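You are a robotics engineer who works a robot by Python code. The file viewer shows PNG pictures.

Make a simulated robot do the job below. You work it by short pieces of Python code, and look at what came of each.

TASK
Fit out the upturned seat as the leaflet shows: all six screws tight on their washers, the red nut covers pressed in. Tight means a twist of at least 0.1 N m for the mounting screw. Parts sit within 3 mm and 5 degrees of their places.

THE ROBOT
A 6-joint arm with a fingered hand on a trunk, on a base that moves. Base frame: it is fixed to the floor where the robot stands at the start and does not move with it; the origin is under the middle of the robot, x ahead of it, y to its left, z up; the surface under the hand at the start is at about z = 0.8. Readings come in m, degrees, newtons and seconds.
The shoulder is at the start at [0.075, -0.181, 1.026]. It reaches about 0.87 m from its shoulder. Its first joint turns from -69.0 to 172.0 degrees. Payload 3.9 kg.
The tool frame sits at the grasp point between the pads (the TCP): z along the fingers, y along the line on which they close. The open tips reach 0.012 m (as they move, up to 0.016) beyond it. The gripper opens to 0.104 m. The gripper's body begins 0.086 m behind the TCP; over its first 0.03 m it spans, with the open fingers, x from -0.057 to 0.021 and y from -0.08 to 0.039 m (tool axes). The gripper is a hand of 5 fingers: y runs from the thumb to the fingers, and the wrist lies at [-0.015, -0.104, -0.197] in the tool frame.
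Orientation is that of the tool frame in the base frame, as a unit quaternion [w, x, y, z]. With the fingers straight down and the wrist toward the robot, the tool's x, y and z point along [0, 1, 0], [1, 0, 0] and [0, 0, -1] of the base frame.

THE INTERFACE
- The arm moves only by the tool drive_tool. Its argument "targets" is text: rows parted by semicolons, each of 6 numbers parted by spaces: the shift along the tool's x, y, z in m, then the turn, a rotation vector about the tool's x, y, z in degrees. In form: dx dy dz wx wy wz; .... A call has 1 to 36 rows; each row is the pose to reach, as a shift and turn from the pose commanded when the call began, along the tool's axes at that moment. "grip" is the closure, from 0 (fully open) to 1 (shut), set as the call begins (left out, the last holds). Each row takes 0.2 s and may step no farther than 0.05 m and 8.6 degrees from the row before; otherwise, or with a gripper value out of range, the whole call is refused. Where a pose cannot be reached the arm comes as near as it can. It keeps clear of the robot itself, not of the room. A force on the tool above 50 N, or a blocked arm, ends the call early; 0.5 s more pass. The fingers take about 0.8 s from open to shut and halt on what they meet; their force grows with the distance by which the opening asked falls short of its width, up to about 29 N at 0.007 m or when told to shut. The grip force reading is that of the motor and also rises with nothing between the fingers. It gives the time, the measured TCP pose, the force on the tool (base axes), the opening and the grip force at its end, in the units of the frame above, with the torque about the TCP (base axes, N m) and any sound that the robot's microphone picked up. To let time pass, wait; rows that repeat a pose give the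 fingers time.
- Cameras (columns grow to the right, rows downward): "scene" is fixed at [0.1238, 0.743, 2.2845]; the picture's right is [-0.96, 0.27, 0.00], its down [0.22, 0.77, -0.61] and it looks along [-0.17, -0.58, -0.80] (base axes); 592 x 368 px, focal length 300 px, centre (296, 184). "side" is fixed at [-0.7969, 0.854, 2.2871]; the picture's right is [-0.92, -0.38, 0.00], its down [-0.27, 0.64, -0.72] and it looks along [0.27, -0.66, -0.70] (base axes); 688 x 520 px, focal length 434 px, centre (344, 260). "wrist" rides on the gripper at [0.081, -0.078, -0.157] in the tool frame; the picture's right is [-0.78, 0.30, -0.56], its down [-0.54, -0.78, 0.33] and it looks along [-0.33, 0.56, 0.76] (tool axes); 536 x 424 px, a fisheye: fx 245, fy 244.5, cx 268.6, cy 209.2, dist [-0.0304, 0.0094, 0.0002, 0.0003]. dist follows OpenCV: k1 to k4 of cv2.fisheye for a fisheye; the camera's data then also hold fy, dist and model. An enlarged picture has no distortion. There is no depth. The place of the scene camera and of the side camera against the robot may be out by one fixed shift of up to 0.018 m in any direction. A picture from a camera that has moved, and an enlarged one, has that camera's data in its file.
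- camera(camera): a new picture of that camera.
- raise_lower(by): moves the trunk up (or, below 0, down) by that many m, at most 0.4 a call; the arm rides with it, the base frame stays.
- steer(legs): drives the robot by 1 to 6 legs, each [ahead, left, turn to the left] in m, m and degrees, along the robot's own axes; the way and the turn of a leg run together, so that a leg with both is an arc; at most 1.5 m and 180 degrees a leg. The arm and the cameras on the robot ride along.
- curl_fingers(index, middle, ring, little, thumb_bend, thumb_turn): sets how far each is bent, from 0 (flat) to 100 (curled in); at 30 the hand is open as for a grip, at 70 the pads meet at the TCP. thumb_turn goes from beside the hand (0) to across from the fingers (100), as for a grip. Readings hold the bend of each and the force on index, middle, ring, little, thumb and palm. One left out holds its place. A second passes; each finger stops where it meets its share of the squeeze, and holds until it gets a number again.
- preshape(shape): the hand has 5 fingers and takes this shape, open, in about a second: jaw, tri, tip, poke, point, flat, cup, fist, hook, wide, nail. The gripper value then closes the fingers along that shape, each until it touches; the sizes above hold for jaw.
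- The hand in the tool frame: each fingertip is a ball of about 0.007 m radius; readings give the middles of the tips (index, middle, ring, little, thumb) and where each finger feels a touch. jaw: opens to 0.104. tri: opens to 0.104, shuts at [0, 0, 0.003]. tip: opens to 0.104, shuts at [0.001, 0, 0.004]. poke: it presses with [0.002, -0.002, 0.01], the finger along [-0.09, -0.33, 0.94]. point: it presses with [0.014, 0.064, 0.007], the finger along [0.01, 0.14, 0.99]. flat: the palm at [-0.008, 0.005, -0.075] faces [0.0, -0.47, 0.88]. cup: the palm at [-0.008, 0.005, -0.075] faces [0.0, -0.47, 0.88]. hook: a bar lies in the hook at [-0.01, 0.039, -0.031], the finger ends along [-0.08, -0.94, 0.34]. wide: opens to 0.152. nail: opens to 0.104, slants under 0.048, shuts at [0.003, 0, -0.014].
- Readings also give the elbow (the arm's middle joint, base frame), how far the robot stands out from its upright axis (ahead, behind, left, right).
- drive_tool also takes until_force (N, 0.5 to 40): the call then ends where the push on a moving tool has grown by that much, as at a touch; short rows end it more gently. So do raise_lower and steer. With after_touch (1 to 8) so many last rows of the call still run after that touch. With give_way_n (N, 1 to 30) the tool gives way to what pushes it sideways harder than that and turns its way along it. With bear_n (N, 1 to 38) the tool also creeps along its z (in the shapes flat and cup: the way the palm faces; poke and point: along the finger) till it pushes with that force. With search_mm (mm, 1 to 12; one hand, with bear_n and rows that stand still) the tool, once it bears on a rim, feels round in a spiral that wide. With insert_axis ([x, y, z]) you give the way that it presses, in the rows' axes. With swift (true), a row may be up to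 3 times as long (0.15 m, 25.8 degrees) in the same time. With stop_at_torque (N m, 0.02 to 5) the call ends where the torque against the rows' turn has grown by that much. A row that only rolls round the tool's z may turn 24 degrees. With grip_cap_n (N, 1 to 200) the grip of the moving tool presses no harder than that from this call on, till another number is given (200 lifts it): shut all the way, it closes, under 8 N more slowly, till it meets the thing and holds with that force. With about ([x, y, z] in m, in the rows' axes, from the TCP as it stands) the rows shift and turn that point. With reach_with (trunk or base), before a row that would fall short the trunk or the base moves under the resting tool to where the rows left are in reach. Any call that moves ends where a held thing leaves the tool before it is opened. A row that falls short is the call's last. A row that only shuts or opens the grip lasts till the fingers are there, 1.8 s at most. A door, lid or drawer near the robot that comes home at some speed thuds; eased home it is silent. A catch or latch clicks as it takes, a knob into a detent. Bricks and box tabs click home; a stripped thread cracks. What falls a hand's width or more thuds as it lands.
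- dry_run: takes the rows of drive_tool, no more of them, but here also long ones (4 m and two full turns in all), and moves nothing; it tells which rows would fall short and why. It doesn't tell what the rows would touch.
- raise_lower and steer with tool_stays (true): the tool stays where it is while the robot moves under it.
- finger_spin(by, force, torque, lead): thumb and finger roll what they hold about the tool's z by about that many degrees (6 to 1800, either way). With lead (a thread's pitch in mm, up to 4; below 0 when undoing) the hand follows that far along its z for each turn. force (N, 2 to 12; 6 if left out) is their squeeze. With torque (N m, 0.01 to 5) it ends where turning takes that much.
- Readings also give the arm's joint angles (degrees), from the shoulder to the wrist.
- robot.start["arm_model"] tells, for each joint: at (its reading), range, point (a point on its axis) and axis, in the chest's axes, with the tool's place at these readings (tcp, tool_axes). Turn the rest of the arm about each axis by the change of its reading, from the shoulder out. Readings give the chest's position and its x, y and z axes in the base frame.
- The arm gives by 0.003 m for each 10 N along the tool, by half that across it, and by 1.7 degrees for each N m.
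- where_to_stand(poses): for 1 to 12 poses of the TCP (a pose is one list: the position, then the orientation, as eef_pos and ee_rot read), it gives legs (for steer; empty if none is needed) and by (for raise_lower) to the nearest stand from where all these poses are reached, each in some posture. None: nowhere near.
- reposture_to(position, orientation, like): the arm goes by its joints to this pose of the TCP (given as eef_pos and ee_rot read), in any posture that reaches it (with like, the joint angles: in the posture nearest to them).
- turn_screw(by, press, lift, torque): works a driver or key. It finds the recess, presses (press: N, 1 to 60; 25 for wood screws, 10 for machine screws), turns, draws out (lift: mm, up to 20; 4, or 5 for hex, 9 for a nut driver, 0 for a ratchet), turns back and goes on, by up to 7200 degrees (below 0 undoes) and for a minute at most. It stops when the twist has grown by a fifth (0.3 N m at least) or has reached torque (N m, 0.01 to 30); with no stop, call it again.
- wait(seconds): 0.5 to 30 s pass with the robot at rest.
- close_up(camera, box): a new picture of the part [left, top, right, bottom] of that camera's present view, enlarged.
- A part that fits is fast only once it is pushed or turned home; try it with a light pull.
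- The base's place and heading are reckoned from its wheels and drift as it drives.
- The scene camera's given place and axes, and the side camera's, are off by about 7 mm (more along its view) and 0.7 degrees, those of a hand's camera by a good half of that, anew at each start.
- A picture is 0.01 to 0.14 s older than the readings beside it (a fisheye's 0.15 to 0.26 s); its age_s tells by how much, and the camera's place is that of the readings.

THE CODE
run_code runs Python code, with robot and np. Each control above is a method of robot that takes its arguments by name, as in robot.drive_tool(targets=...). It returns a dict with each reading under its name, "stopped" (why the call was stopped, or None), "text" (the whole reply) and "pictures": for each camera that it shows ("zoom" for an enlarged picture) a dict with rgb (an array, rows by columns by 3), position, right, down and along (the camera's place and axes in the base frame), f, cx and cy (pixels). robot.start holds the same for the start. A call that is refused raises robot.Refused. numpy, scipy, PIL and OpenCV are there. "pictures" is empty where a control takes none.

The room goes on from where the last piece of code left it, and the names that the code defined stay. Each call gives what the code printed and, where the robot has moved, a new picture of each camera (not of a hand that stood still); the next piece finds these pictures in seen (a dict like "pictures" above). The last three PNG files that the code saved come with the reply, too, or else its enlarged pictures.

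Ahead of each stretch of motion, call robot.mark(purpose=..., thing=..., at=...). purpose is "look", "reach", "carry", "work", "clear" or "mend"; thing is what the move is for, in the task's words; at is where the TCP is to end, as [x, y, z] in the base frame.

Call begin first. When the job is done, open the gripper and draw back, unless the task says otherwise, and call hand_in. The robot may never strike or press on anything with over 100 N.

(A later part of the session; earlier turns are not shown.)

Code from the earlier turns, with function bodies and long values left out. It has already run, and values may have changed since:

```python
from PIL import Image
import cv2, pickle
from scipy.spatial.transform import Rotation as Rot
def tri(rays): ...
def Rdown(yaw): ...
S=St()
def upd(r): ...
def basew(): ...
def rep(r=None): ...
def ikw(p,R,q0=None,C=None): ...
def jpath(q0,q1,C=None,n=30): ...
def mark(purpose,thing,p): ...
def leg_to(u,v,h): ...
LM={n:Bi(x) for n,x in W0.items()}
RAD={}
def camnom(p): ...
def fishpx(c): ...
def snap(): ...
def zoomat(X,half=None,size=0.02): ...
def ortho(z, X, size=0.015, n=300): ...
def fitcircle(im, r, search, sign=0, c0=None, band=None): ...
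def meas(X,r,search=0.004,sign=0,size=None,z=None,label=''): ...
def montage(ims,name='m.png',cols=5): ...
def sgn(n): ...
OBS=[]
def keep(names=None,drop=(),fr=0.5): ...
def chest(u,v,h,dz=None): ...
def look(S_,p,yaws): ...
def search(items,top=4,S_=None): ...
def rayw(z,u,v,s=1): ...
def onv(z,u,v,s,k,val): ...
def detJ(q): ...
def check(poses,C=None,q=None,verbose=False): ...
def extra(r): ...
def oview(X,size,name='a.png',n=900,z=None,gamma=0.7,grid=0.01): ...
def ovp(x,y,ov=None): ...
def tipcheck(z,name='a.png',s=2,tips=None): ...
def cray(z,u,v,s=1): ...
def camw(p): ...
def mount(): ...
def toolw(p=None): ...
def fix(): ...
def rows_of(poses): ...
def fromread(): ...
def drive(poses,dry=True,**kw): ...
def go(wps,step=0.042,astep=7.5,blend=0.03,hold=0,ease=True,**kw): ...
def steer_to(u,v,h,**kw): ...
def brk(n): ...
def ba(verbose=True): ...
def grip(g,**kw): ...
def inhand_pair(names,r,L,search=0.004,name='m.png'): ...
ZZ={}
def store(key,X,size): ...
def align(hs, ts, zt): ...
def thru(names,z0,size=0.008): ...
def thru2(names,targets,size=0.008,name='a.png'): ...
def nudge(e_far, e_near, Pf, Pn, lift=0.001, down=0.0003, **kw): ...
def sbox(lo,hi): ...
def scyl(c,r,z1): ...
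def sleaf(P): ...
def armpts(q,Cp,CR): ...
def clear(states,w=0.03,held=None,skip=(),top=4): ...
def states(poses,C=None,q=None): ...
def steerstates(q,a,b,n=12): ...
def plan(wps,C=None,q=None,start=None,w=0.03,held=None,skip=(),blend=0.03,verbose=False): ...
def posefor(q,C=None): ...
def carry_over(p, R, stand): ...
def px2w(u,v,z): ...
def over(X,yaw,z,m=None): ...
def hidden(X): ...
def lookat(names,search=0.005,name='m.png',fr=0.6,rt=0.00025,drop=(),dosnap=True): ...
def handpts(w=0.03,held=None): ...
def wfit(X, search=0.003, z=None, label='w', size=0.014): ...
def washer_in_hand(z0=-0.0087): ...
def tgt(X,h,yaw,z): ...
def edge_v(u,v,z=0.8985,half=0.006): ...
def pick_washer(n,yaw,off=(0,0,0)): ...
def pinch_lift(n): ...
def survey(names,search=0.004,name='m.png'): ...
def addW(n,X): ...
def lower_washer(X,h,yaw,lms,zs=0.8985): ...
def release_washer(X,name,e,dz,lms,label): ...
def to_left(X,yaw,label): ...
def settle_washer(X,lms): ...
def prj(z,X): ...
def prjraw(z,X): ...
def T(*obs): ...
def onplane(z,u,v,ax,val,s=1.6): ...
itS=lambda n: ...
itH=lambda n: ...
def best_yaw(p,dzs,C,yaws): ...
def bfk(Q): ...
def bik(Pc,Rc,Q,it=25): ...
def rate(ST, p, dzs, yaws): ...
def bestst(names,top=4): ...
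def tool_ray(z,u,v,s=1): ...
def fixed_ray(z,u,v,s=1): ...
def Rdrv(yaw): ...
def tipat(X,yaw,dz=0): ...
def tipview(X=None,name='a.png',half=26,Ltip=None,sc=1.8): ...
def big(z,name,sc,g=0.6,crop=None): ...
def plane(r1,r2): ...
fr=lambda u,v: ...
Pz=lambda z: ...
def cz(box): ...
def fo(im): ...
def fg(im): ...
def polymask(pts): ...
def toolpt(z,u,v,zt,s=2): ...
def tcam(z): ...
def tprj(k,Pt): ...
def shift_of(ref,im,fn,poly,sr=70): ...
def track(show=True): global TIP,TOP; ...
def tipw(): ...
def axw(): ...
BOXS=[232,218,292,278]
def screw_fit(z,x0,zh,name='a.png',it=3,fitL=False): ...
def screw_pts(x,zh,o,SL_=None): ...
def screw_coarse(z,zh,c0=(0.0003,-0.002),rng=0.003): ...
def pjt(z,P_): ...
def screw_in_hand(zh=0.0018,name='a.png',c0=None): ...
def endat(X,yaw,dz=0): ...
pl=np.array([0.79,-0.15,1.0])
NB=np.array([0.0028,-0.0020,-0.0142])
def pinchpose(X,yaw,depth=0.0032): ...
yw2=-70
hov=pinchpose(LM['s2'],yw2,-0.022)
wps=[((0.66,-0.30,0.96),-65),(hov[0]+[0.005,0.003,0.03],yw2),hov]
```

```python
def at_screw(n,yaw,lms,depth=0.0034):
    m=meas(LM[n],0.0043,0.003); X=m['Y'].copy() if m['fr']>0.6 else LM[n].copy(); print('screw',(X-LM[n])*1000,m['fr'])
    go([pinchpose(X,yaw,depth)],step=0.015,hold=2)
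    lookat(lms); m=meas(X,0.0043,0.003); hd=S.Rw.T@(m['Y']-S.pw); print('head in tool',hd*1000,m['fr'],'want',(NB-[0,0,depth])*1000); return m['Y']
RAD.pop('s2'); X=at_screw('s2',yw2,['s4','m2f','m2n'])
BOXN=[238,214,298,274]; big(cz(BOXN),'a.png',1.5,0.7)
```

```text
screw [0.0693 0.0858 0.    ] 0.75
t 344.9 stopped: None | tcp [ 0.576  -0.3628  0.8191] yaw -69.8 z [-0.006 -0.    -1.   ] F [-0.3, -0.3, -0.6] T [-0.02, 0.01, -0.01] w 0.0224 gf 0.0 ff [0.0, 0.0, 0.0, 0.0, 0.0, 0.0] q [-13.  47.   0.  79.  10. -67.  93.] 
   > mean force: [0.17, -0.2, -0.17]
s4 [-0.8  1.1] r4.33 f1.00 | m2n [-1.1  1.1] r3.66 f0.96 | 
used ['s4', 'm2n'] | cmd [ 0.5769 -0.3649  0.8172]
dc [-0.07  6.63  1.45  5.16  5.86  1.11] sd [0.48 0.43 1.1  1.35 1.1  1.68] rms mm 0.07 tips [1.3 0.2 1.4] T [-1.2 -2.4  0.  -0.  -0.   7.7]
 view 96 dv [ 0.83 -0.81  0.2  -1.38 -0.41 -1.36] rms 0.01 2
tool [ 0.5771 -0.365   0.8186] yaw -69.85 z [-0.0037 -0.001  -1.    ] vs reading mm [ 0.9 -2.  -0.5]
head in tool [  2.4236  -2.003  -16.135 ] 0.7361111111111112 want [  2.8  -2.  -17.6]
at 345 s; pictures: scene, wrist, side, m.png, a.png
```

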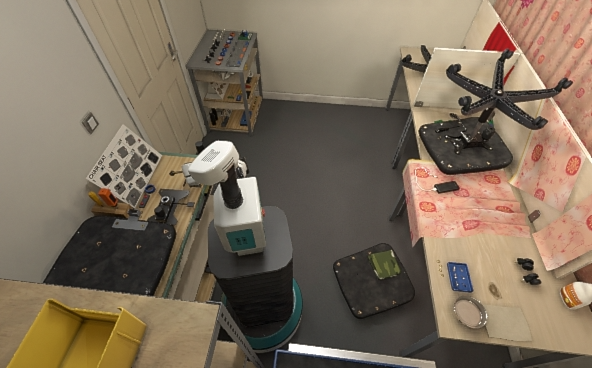

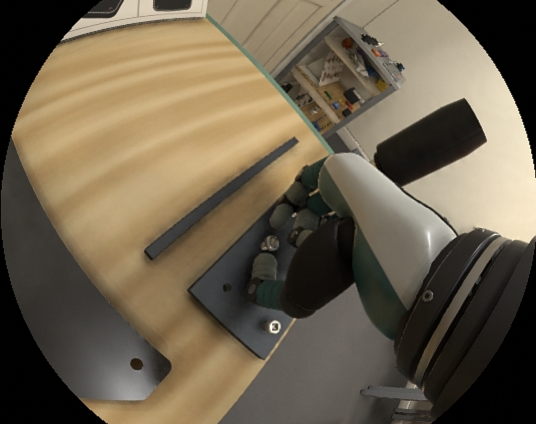

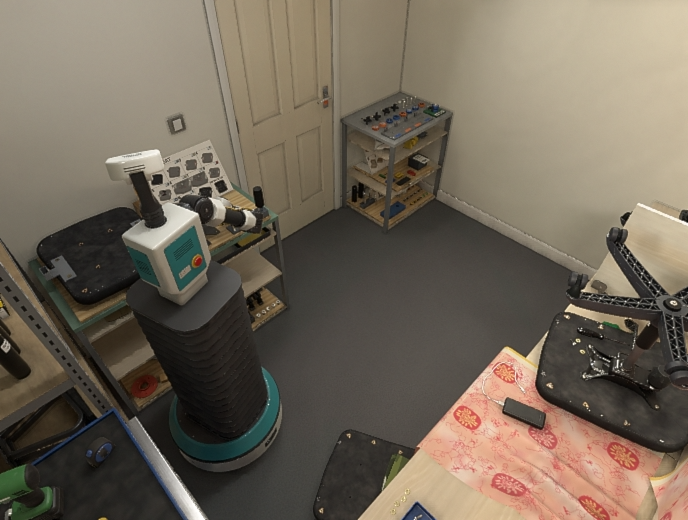

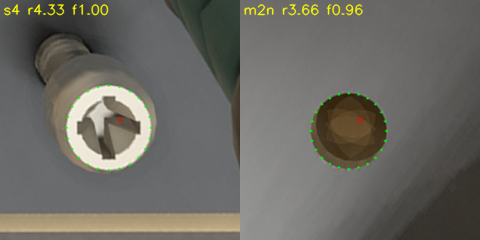

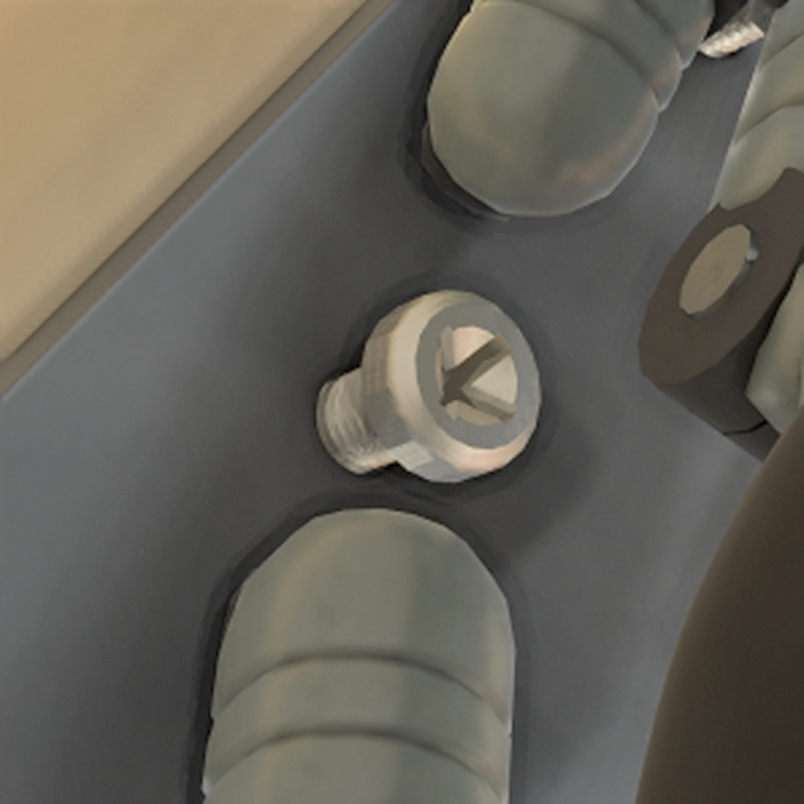

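```python
def pinch_screw(X,label,depth=0.0034,lms=('m2f','m2n'),cap=8):
    R0=S.Rw; p=X-[0,0,depth]-R0@NB
    if np.linalg.norm(p-S.pw)>0.0006: drive([(p,R0)]*2,dry=False)
    grip(1.0,grip_cap_n=cap); print(S.r['fingertips'])
    S.zc=cz(BOXN)
    mark('carry',label,S.pw+[0,0,0.03]); p0=S.pw.copy(); R0=S.Rw
    drive([(p0+[0,0,z],R0) for z in(0.002,0.006,0.014,0.024,0.03,0.03,0.03)],dry=False); print(S.r['fingertips'])
    lookat(list(lms)); S.zl=cz(BOXN)
    montage([np.clip(255*(z['rgb']/255.)**0.7,0,255).astype('uint8') for z in(S.zc,S.zl)],'b.png')
pinch_screw(X,'second screw',lms=['s4','m2f','m2n'])
def screw_in_hand(zh=-0.0176,name='a.png',c0=(0.0028,-0.002)):
    z=cz(BOXN); S.zs=z; x0=screw_coarse(z,zh,c0=c0,rng=0.0027); return screw_fit(z,x0,zh,name)
xs,Hh,En=screw_in_hand()
```

```text
t 345.4 stopped: None | tcp [ 0.5767 -0.364   0.819 ] yaw -69.8 z [-0.006 -0.    -1.   ] F [-0.3, -0.1, 1.0] T [-0.03, -0.01, 0.01] w 0.0224 gf 0.1 ff [0.1, 0.1, 0.1, 0.0, 0.0, 0.0] q [-13.  47.   0.  79.  10. -67.  93.] 
t 347.1 stopped: None | tcp [ 0.5767 -0.3624  0.8194] yaw -69.8 z [-0.006 -0.002 -1.   ] F [1.0, -0.5, -0.3] T [0.0, 0.0, 0.0] w 0.0029 gf 3.3 ff [1.5, 0.1, 0.1, 0.0, 0.5, 0.1] q [-13.  47.   0.  79.  10. -67.  93.] 
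   > mean force: [0.38, -0.22, 0.21]
   > touch: [[-0.0003, 0.0002, -0.0108], -, -, -, [-0.0025, -0.0042, -0.0172]]
[[0.0038, 0.0049, -0.014], [-0.0086, -0.0046, -0.0538], [-0.0249, -0.0072, -0.0607], [-0.0365, -0.0081, -0.0671], [0.0029, -0.0104, -0.0155]]
t 348.5 stopped: stopped in row 5: the held thing left the tool; the commanded pose is now the measured one | tcp [ 0.5748 -0.3639  0.8317] yaw -69.8 z [-0.006 -0.    -1.   ] F [-0.1, -0.3, 0.1] T [-0.01, -0.01, 0.0] w 0.0 gf 5.2 ff [0.0, 0.1, 0.0, 0.0, 0.0, 0.0] q [-15.  50.   0.  82.  12. -68.  95.] 
   > stopped in row 5: the held thing left the tool; the commanded pose is now the measured one
[[0.0055, 0.0032, -0.0151], [-0.0094, -0.0027, -0.0565], [-0.025, -0.0052, -0.0642], [-0.0372, -0.0059, -0.0692], [0.0028, -0.0082, -0.0165]]
s4 [2.2 2.8] r4.17 f1.00 | m2n [ 0.3 -0.2] r3.53 f0.90 | 
used ['s4', 'm2n'] | cmd [ 0.5748 -0.3639  0.8317]
dc [-0.09  6.6   1.51  5.04  5.93  1.24] sd [0.48 0.43 1.1  1.35 1.1  1.67] rms mm 0.07 tips [1.3 0.2 1.4] T [-1.  -2.5  0.  -0.1 -0.1  7.8]
 view 97 dv [ 0.78 -0.36  5.58 -1.3   0.63  0.73] rms 0.02 2
tool [ 0.5773 -0.366   0.8374] yaw -69.80 z [-0.0041 -0.0015 -1.    ] vs reading mm [ 2.2 -2.1  5.7]
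head [  0.86  -4.38 -17.6 ] end [-0.94 -8.22  1.74] tilt deg [ -5.3 -11.4]
at 349 s; pictures: scene, wrist, side, m.png, b.png, a.png
```

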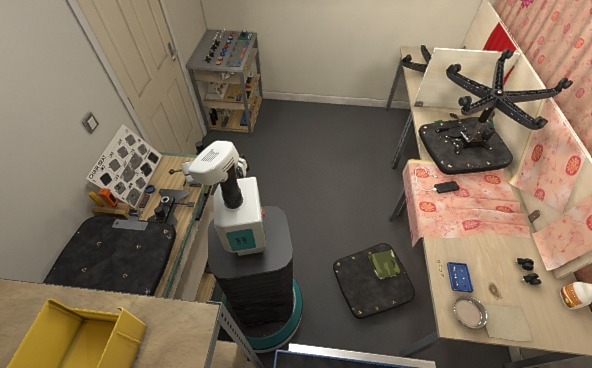

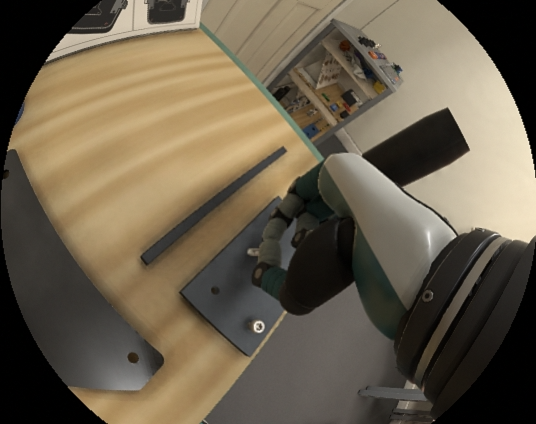

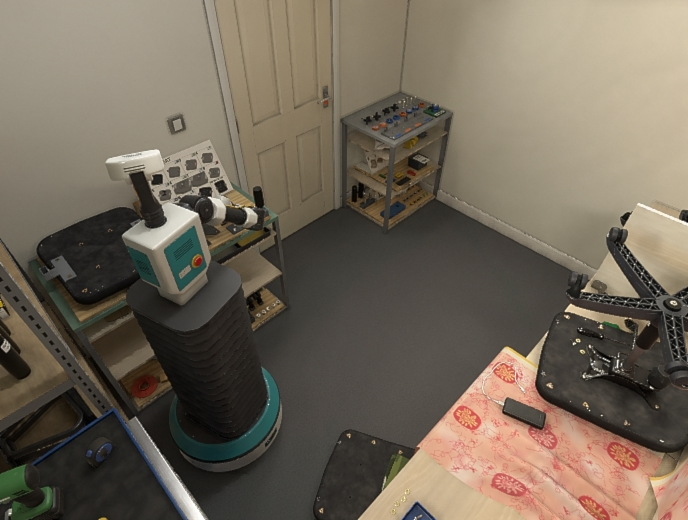

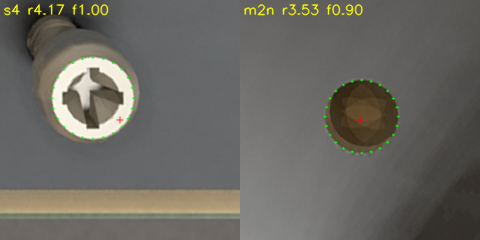

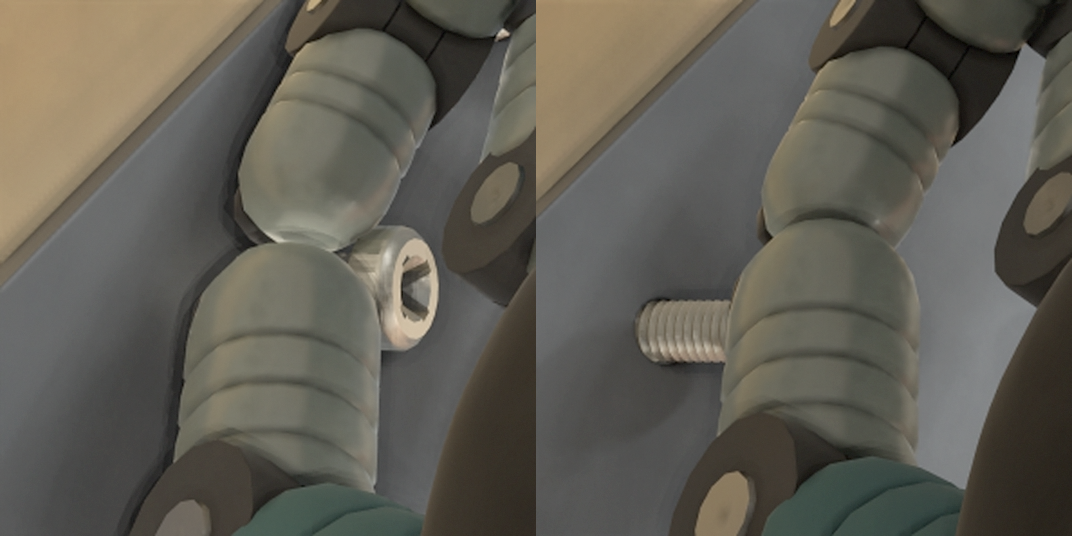

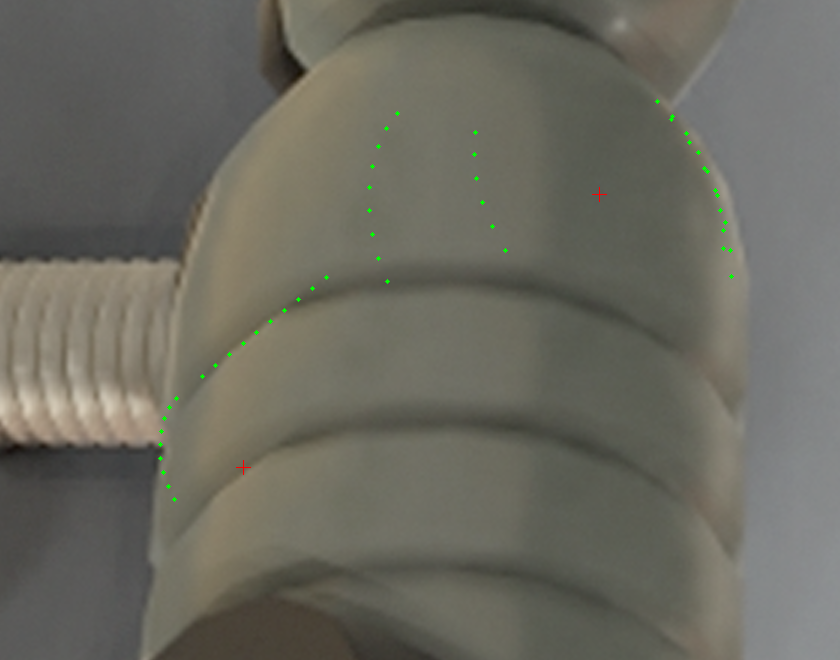

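```python
OBS[:]=[o for o in OBS if o[1]!=97]
r=upd(robot.wait(seconds=0.5)); rep(); fromread(); lookat(['s4','m2n','m2f'])
big(cz([222,220,292,290]),'a.png',1.6,0.7)
c=prjraw(seen['side'],LM['s2']); big(robot.close_up(camera='side',box=[int(c[0])-16,int(c[1])-14,int(c[0])+16,int(c[1])+12])['pictures']['zoom'],'b.png',1.4)
c=prjraw(seen['scene'],LM['s2']); big(robot.close_up(camera='scene',box=[int(c[0])-16,int(c[1])-14,int(c[0])+16,int(c[1])+12])['pictures']['zoom'],'c.png',1.6)
```

```text
t 349.1 stopped: None | tcp [ 0.5762 -0.3649  0.8337] yaw -69.8 z [-0.006 -0.    -1.   ] F [0.6, -0.2, 0.3] T [0.06, 0.02, -0.02] w 0.0 gf 8.5 ff [0.0, 0.1, 0.1, 0.0, 0.0, 0.1] q [-15.  50.   0.  82.  12. -68.  95.] 
s4 [ 0.7 -0. ] r4.35 f1.00 | m2n [0.7 0.1] r3.66 f0.90 | 
used ['s4', 'm2n'] | cmd [ 0.5762 -0.3649  0.8337]
dc [-0.07  6.63  1.45  5.18  5.86  1.09] sd [0.48 0.43 1.1  1.35 1.1  1.67] rms mm 0.07 tips [1.3 0.2 1.4] T [-1.3 -2.4  0.  -0.  -0.   7.5]
 view 98 dv [-0.4  -0.13 -0.06 -0.27  0.47 -0.72] rms 0.00 2
tool [ 0.5771 -0.3656  0.8323] yaw -69.79 z [-0.0037 -0.0023 -1.    ] vs reading mm [ 1.3 -0.6 -1.4]
at 349 s; pictures: scene, wrist, side, a.png, b.png, c.png
```

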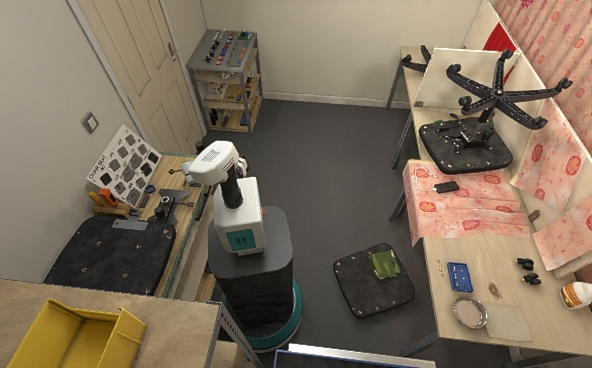

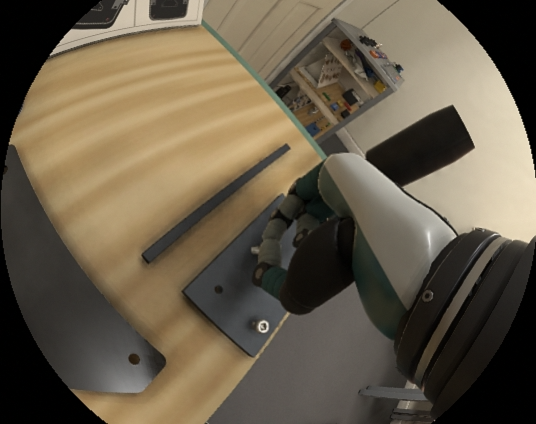

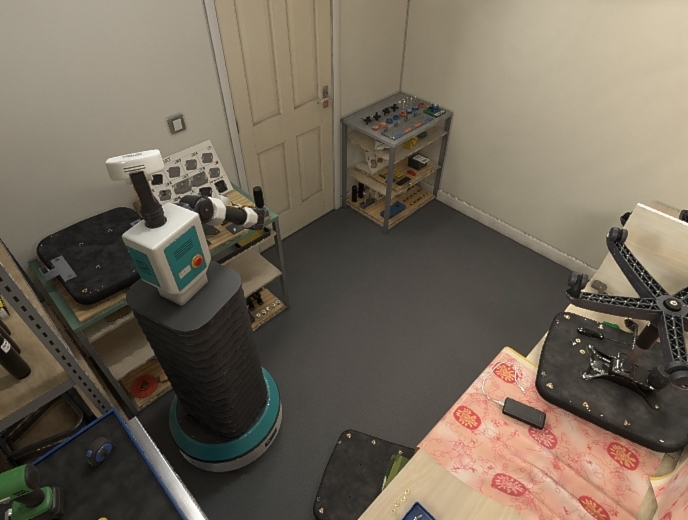

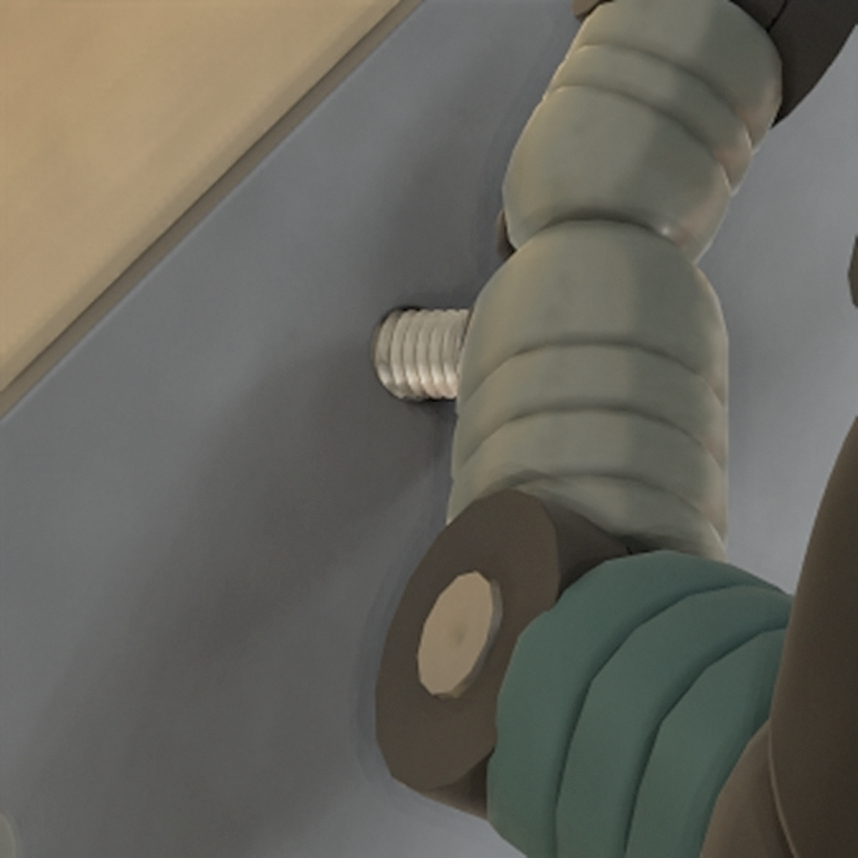

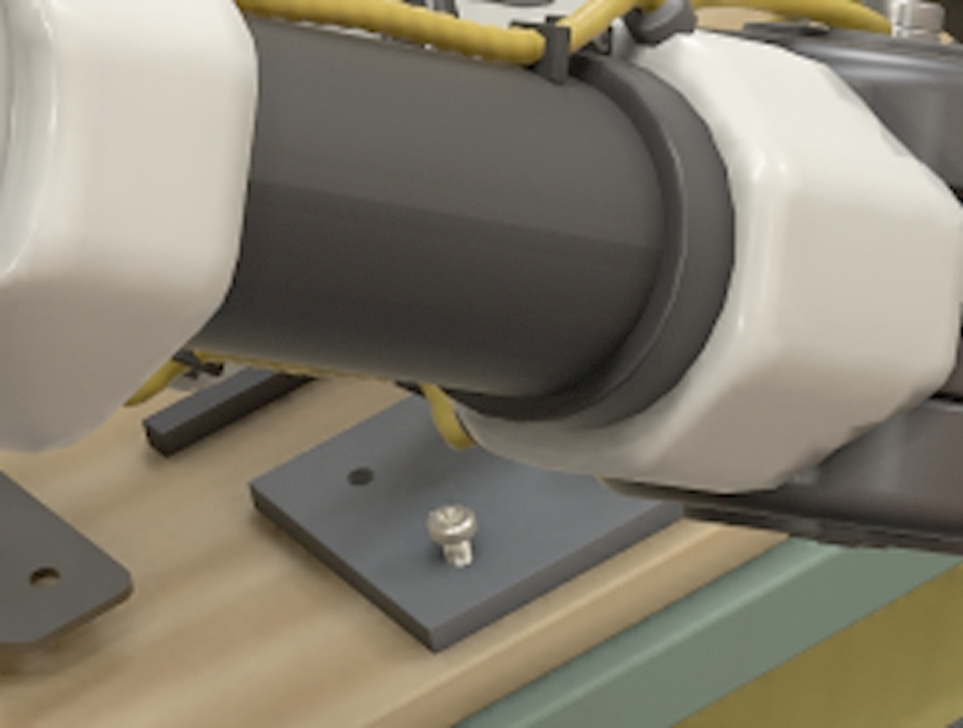

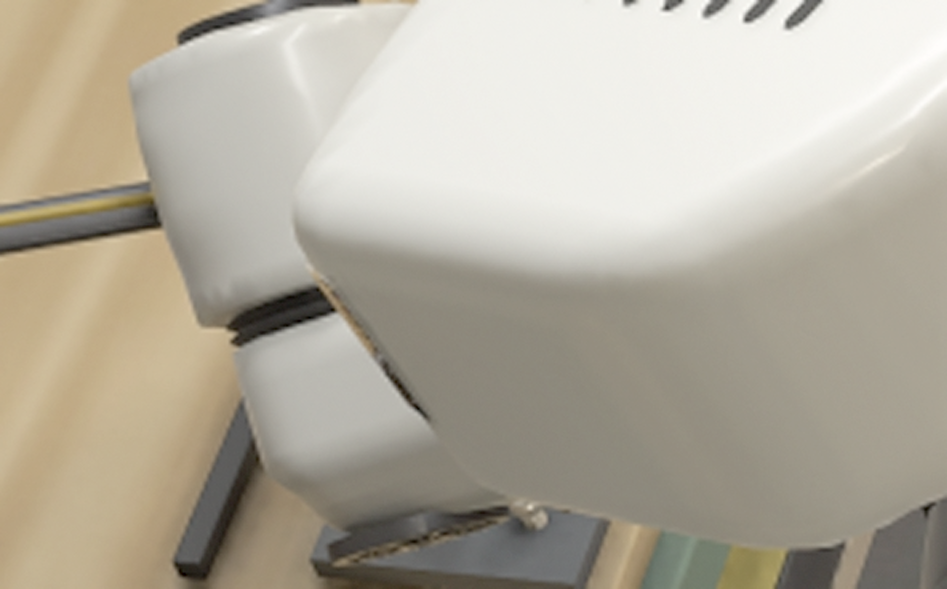

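```python
mark('mend','second screw',S.pw+[0,0,0.035])
p0=S.pw.copy(); R0=S.Rw
drive([(p0+[0,0,z],R0) for z in(0.006,0.02,0.033,0.036)],dry=False)
r=upd(robot.preshape(shape='tri')); rep()
lookat(['s3','s4','s5','m2n','m2f'])
zl=zoomat(LM['s2']-[0.003,0,0.004],half=14); big(zl,'a.png',2,0.7)
```

```text
t 350.2 stopped: None | tcp [ 0.5747 -0.3638  0.869 ] yaw -69.8 z [-0.004 -0.001 -1.   ] F [-0.3, -0.3, -0.5] T [0.02, 0.01, -0.02] w 0.0 gf 7.7 ff [0.0, 0.0, 0.1, 0.0, 0.1, 0.0] q [-22.  58.   0.  90.  19. -71. 101.] 
t 351.1 stopped: None | tcp [ 0.575  -0.364   0.8692] yaw -69.8 z [-0.004 -0.001 -1.   ] F [-0.2, 0.0, 0.5] T [0.02, 0.03, 0.0] w 0.095 gf 0.0 ff [0.1, 0.1, 0.0, 0.0, 0.1, 0.0] q [-22.  58.   0.  90.  19. -71. 101.] 
s3 [0.  1.9] r4.35 f0.32 | s4 [4.8 4.4] r4.15 f0.21 | m2n [0.8 0.6] r3.42 f0.78 | m2f [1.2 0.8] r3.67 f0.60 | 
used ['m2n'] | cmd [ 0.5771 -0.3656  0.8683]
dc [-0.07  6.64  1.46  5.19  5.85  1.06] sd [0.48 0.43 1.1  1.34 1.1  1.66] rms mm 0.07 tips [1.3 0.2 1.4] T [-1.4 -2.5  0.  -0.  -0.   7.5]
 view 99 dv [-0.59 -0.45  0.05 -0.6   0.8   0.19] rms 0.00 1
tool [ 0.5764 -0.3648  0.8688] yaw -69.79 z [-0.0028 -0.0003 -1.    ] vs reading mm [ 1.5 -0.7 -0.4]
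at 352 s; pictures: scene, wrist, side, m.png, a.png
```

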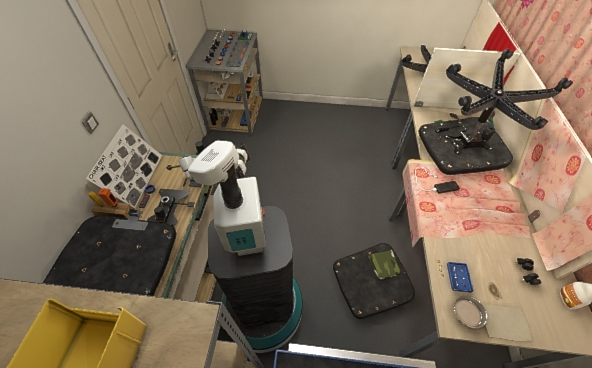

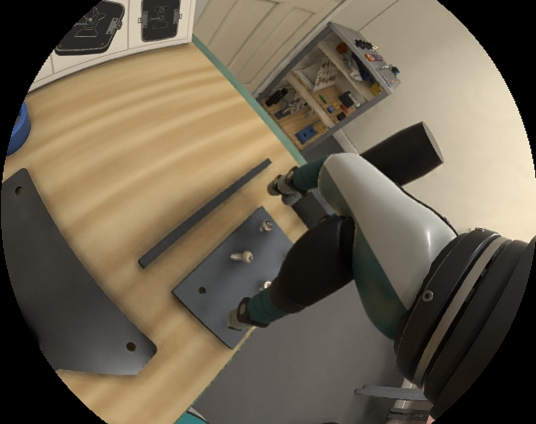

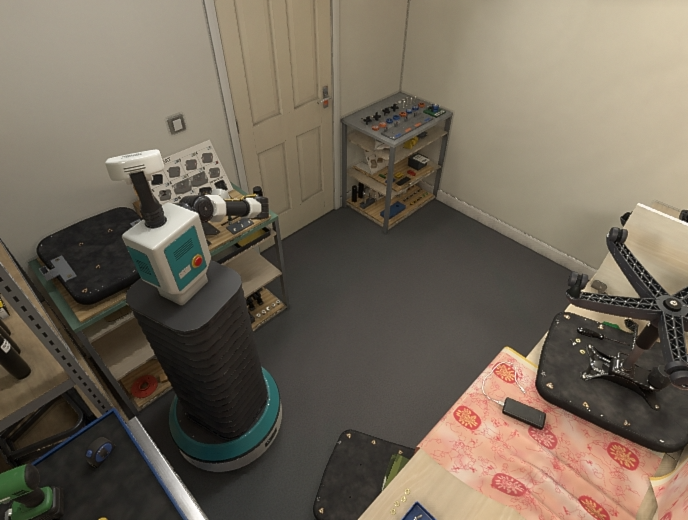

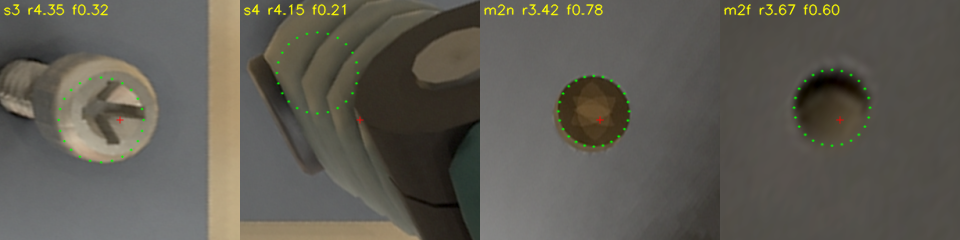

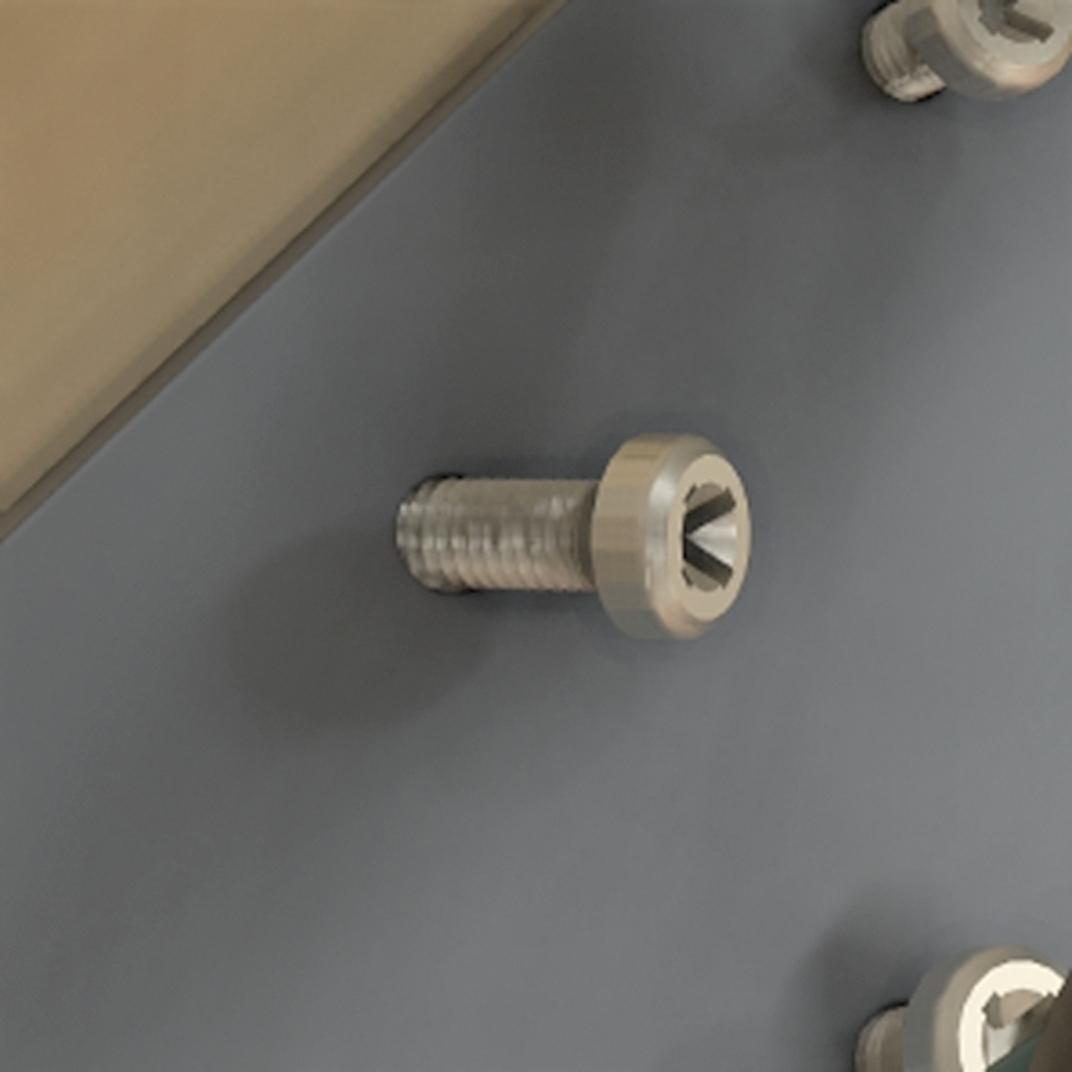

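```python
Hc=np.array([*LM['s2'][:2],0.8209]); print((prj(zl,Hc)+.5)*2)
o,d=rayw(zl,703,536,2)
# the top face is a circle of 8.7 mm; its long axis measures 168 px
dist=0.0087*zl['f']*2/168; print(dist,o+d*dist)
for t in np.arange(0.188,0.206,0.002):
    Hh_=o+d*t; a=Hh_-Hc; print(round(t,3),Hh_.round(4),'len %.1f'%(np.linalg.norm(a)*1000),'tilt %.0f'%np.degrees(np.arccos(a[2]/np.linalg.norm(a))),'view %.0f'%np.degrees(np.arccos(-d@a/np.linalg.norm(a))),(S.Rw.T@a*1000).round(1))
c=prjraw(seen['side'],LM['s2']); zsd=robot.close_up(camera='side',box=[int(c[0])-16,int(c[1])-14,int(c[0])+16,int(c[1])+12])['pictures']['zoom']; big(zsd,'b.png',1.4)
```

```text
[433.2284 536.8944]
0.20709107142857142 [ 0.574  -0.3605  0.8468]
0.188 [ 0.5783 -0.3513  0.863 ] len 43.5 tilt 15 view 20 [  3.3 -10.4 -42.1]
0.19 [ 0.5779 -0.3522  0.8613] len 41.6 tilt 14 view 21 [  2.5  -9.7 -40.4]
0.192 [ 0.5774 -0.3532  0.8596] len 39.7 tilt 13 view 22 [  1.7  -8.9 -38.7]
0.194 [ 0.577  -0.3542  0.8579] len 37.9 tilt 13 view 23 [  1.   -8.2 -37. ]
0.196 [ 0.5765 -0.3551  0.8562] len 36.1 tilt 12 view 25 [  0.2  -7.4 -35.3]
0.198 [ 0.5761 -0.3561  0.8545] len 34.3 tilt 11 view 26 [ -0.5  -6.7 -33.6]
0.2 [ 0.5756 -0.357   0.8528] len 32.5 tilt 11 view 27 [ -1.3  -5.9 -31.9]
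0.202 [ 0.5752 -0.358   0.8511] len 30.7 tilt 10 view 29 [ -2.   -5.2 -30.2]
0.204 [ 0.5747 -0.359   0.8494] len 29.0 tilt 10 view 31 [ -2.8  -4.4 -28.5]
at 352 s; pictures: b.png
```

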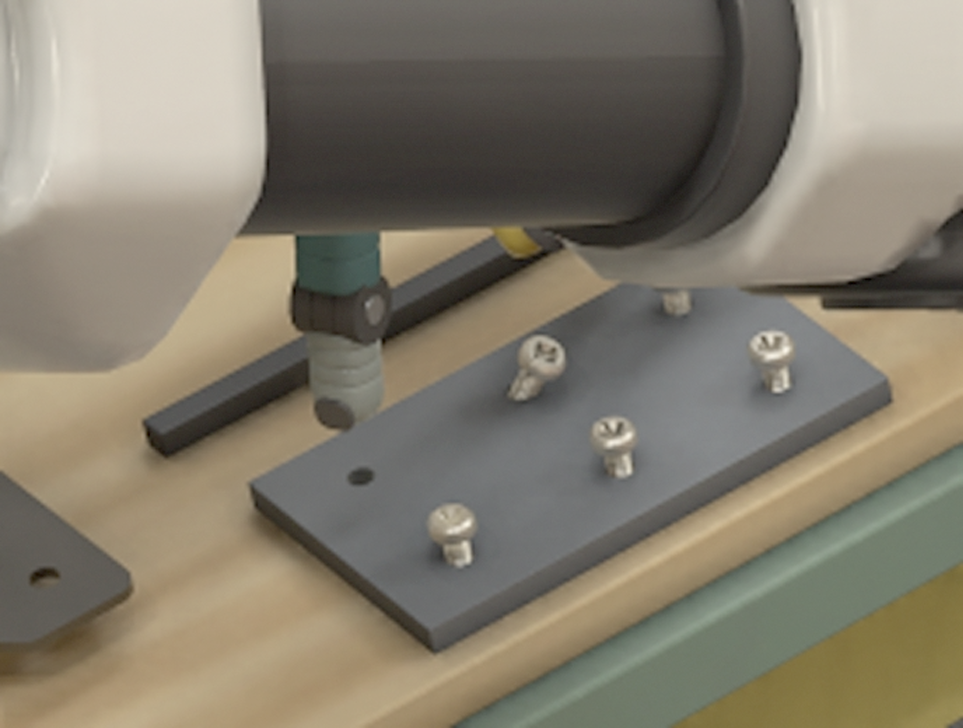

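```python
offs=[]
for n,p_ in(('s4',(451,516)),('s5',(614,429)),('s6',(771,343))):
    o1,d1=fixed_ray(zsd,*p_,1.4); offs.append(LM[n]-(o1+((LM[n]-o1)@d1)*d1))
print(np.round(np.array(offs)*1000,1)); off=np.mean(offs,0)
o1,d1=fixed_ray(zsd,544,351,1.4); Xl,e=tri([(o1+off,d1),(o,d)]); a=Xl-Hc; print(Xl,e,'len',np.linalg.norm(a),'tilt',np.degrees(np.arccos(a[2]/np.linalg.norm(a))),'in tool',S.Rw.T@a,np.linalg.norm(Xl-o))
```

```text
[[-2.1 11.6 -9. ]
 [-1.5 11.6 -8.7]
 [-1.4 11.1 -8.6]]
[ 0.5713 -0.3663  0.8367] [0.1, 0.1] len 0.017925260076708634 tilt 28.364474793175983 in tool [-0.0085  0.0013 -0.0158] 0.2191131109901391
at 352 s; pictures: none, as the robot has not moved
```

```python
TB=np.array([-0.0004,-0.0006,0.0034]); DEP=0.003
au=a/np.linalg.norm(a); rv=np.cross([0,0,1.],au); rv/=np.linalg.norm(rv)
def tripose(X,R,ax=np.array([0,0,1.]),depth=None): R=Rdown(R) if np.isscalar(R) else R; return np.array(X)-ax*(DEP if depth is None else depth)-R@TB,R
for tl in(0,12,22):
    Rt=Rot.from_rotvec(rv*np.radians(tl)).as_matrix()@Rdown(yw2); g=tripose(Xl,Rt,au)
    print(tl,plan([(g[0]-Rt[:,2]*0.022,Rt),g],w=0.013,skip=('table',)))
```

```text
0 n 3 margin 45 err 0.0000 elbow_z 1.12 maxdq 4 det -18..-13 q [-16.  51.   0.  83.  13. -68.  96.]
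    lift 0.053(hand6@1), liftbase 0.056(hand3@2), sock 0.120(hand12@2), mbox 0.126(hand12@2)
12 n 4 margin 34 err 0.0001 elbow_z 1.16 maxdq 11 det -13..-9 q [-28.  58.   0.  86.  15. -52. 112.]
    lift 0.047(hand7@2), liftbase 0.050(hand6@3), mbox 0.147(hand8@0), sock 0.149(hand12@0)
22 n 5 margin 21 err 0.0001 elbow_z 1.17 maxdq 16 det -13..-5 q [-37.  60.   0.  85.  10. -38. 129.]
    lift 0.038(hand7@3), liftbase 0.042(hand6@4), mbox 0.148(hand8@0), sock 0.151(hand12@0)
at 352 s; pictures: none, as the robot has not moved
```

```python
Rt=Rot.from_rotvec(rv*np.radians(14)).as_matrix()@Rdown(yw2); g=tripose(Xl,Rt,au)
mark('mend','second screw',g[0])
go([(g[0]-Rt[:,2]*0.026,Rt)],astep=4,grip=0.73,hold=1)
go([g],step=0.012,hold=2); print(S.r['fingertips'])
lookat(['s4','m2n','m2f'])
print('head in tool',S.Rw.T@(Xl-au*DEP-S.pw)*1000,'want',TB*1000)
def handview(extra=(),name='a.png',box=None,sc=1.7):
    z=cz(box or BOXS); v=cv2.resize(np.clip(255*(z['rgb']/255.)**0.7,0,255).astype('uint8'),None,fx=sc,fy=sc,interpolation=cv2.INTER_CUBIC); S.zs=z
    for P_ in extra:
        a,k=pjt(z,P_); a=(a+.5)*sc-.5; cv2.drawMarker(v,(int(a[0]),int(a[1])),(0,255,0),cv2.MARKER_CROSS,12)
    Image.fromarray(v).save(name)
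handview([S.Rw.T@(Xl-S.pw),TB])
```

```text
t 354.1 stopped: None | tcp [ 0.5666 -0.3704  0.8632] yaw -69.7 z [ 0.206  0.116 -0.972] F [0.5, -0.2, 0.9] T [0.03, -0.01, 0.01] w 0.0287 gf 0.0 ff [0.1, 0.0, 0.1, 0.0, 0.0, 0.0] q [-46.  74.   0.  93.  18. -45. 134.] 
t 355.7 stopped: None | tcp [ 0.5709 -0.3652  0.8389] yaw -69.6 z [ 0.207  0.115 -0.972] F [-0.2, 1.1, 3.3] T [-0.13, 0.01, -0.03] w 0.028 gf 0.0 ff [0.1, 3.5, 0.0, 0.0, 0.0, 0.0] q [-32.  60.   0.  88.  15. -50. 118.] 
   > mean force: [-0.18, 0.74, 3.22]
   > touch: [-, [-0.0103, 0.0368, 0.0016], -, -, -]
[[0.0088, 0.0215, 0.0034], [-0.0091, 0.0187, 0.0042], [-0.0249, -0.0067, -0.0552], [-0.0374, -0.0087, -0.0622], [0.0002, -0.0221, 0.0024]]
s4 [-0.6  0.6] r4.59 f0.40 | m2n [-0.2  0.6] r3.37 f0.72 | m2f [0.8 0.9] r3.56 f0.82 | 
used ['m2n', 'm2f'] | cmd [ 0.5724 -0.3665  0.8374]
dc [-0.08  6.65  1.5   5.15  5.95  1.12] sd [0.47 0.43 1.09 1.34 1.09 1.65] rms mm 0.07 tips [1.3 0.2 1.3] T [-1.3 -2.4  0.  -0.  -0.   7.4]
 view 100 dv [ 0.26 -0.22 -0.82 -0.54  0.91 -1.52] rms 0.01 2
tool [ 0.5717 -0.366   0.8377] yaw -69.71 z [ 0.2087  0.1126 -0.9715] vs reading mm [ 0.7 -0.7 -1.1]
head in tool [0.0548 0.1139 3.7965] want [-0.4 -0.6  3.4]
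at 356 s; pictures: scene, wrist, side, m.png, a.png
```

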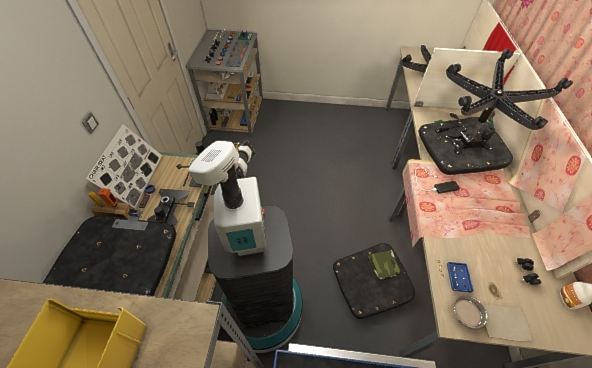

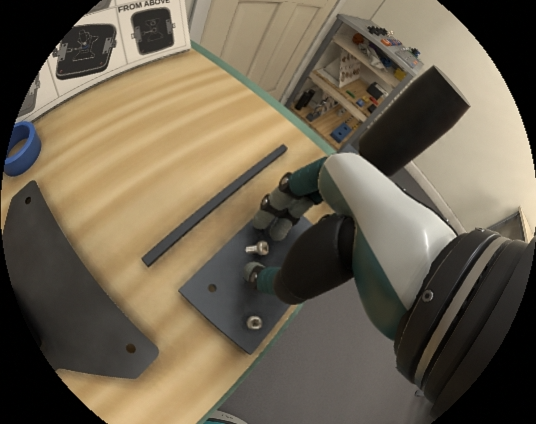

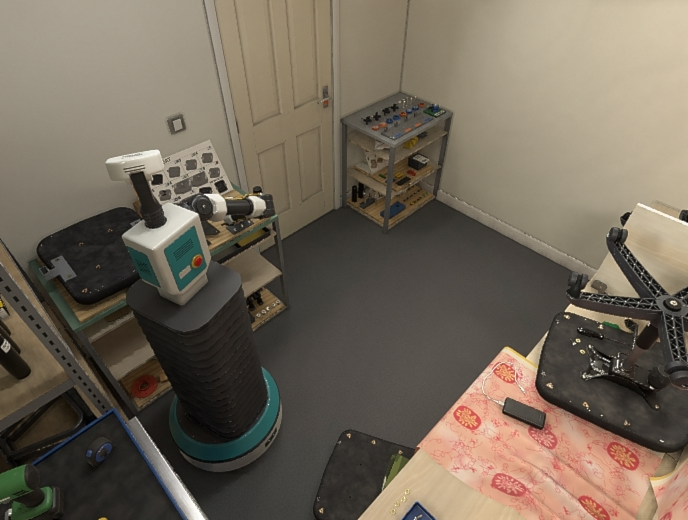

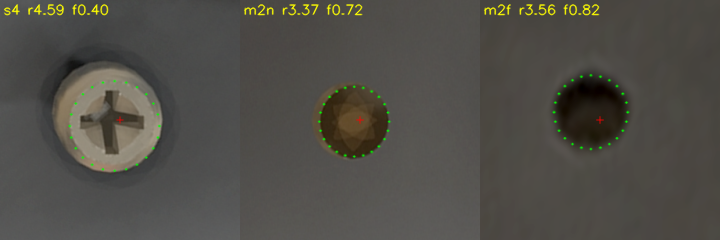

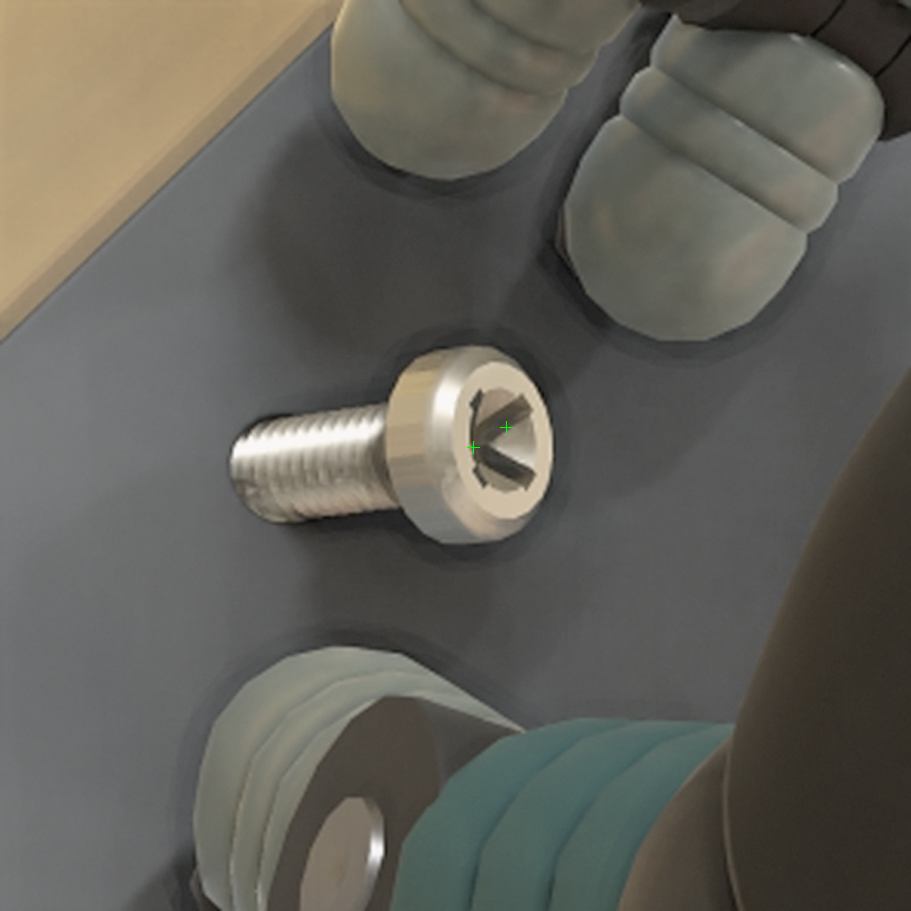

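```python
grip(1.0,grip_cap_n=3); print(S.r['fingertips'])
lookat(['s4','m2n','m2f']); handview([S.Rw.T@(Xl-S.pw),TB])
```

```text
t 357.9 stopped: None | tcp [ 0.5699 -0.3666  0.8372] yaw -69.6 z [ 0.207  0.115 -0.972] F [-1.5, -0.4, 3.5] T [-0.03, 0.05, 0.01] w 0.001 gf 3.0 ff [2.1, 5.3, 0.1, 0.1, 3.9, 0.0] q [-32.  60.   0.  88.  15. -50. 117.] 
   > mean force: [-0.19, -0.07, 1.16]
   > touch: [[0.004, 0.0028, 0.0041], [-0.0081, 0.0045, 0.0072], -, -, [-0.0004, -0.0049, 0.0046]]
[[0.0081, 0.0057, 0.0054], [-0.0078, 0.0071, 0.0038], [-0.0253, -0.007, -0.0598], [-0.0371, -0.0071, -0.0658], [0.0, -0.0105, 0.0021]]
s4 [-0.3 -0.6] r4.55 f0.44 | m2n [ 0.1 -0.3] r3.43 f0.67 | m2f [0.9 0.4] r3.55 f0.81 | 
used ['m2n', 'm2f'] | cmd [ 0.5717 -0.366   0.8377]
dc [-0.1   6.66  1.54  5.13  6.05  1.15] sd [0.47 0.42 1.08 1.33 1.08 1.64] rms mm 0.07 tips [1.3 0.2 1.3] T [-1.2 -2.2  0.  -0.  -0.   7.1]
 view 101 dv [ 0.06  0.39 -0.66  0.25  1.58 -3.44] rms 0.01 2
tool [ 0.5716 -0.3666  0.8373] yaw -69.69 z [ 0.2055  0.1155 -0.9718] vs reading mm [ 1.7 -0.1  0. ]
at 358 s; pictures: scene, wrist, side, m.png, a.png
```

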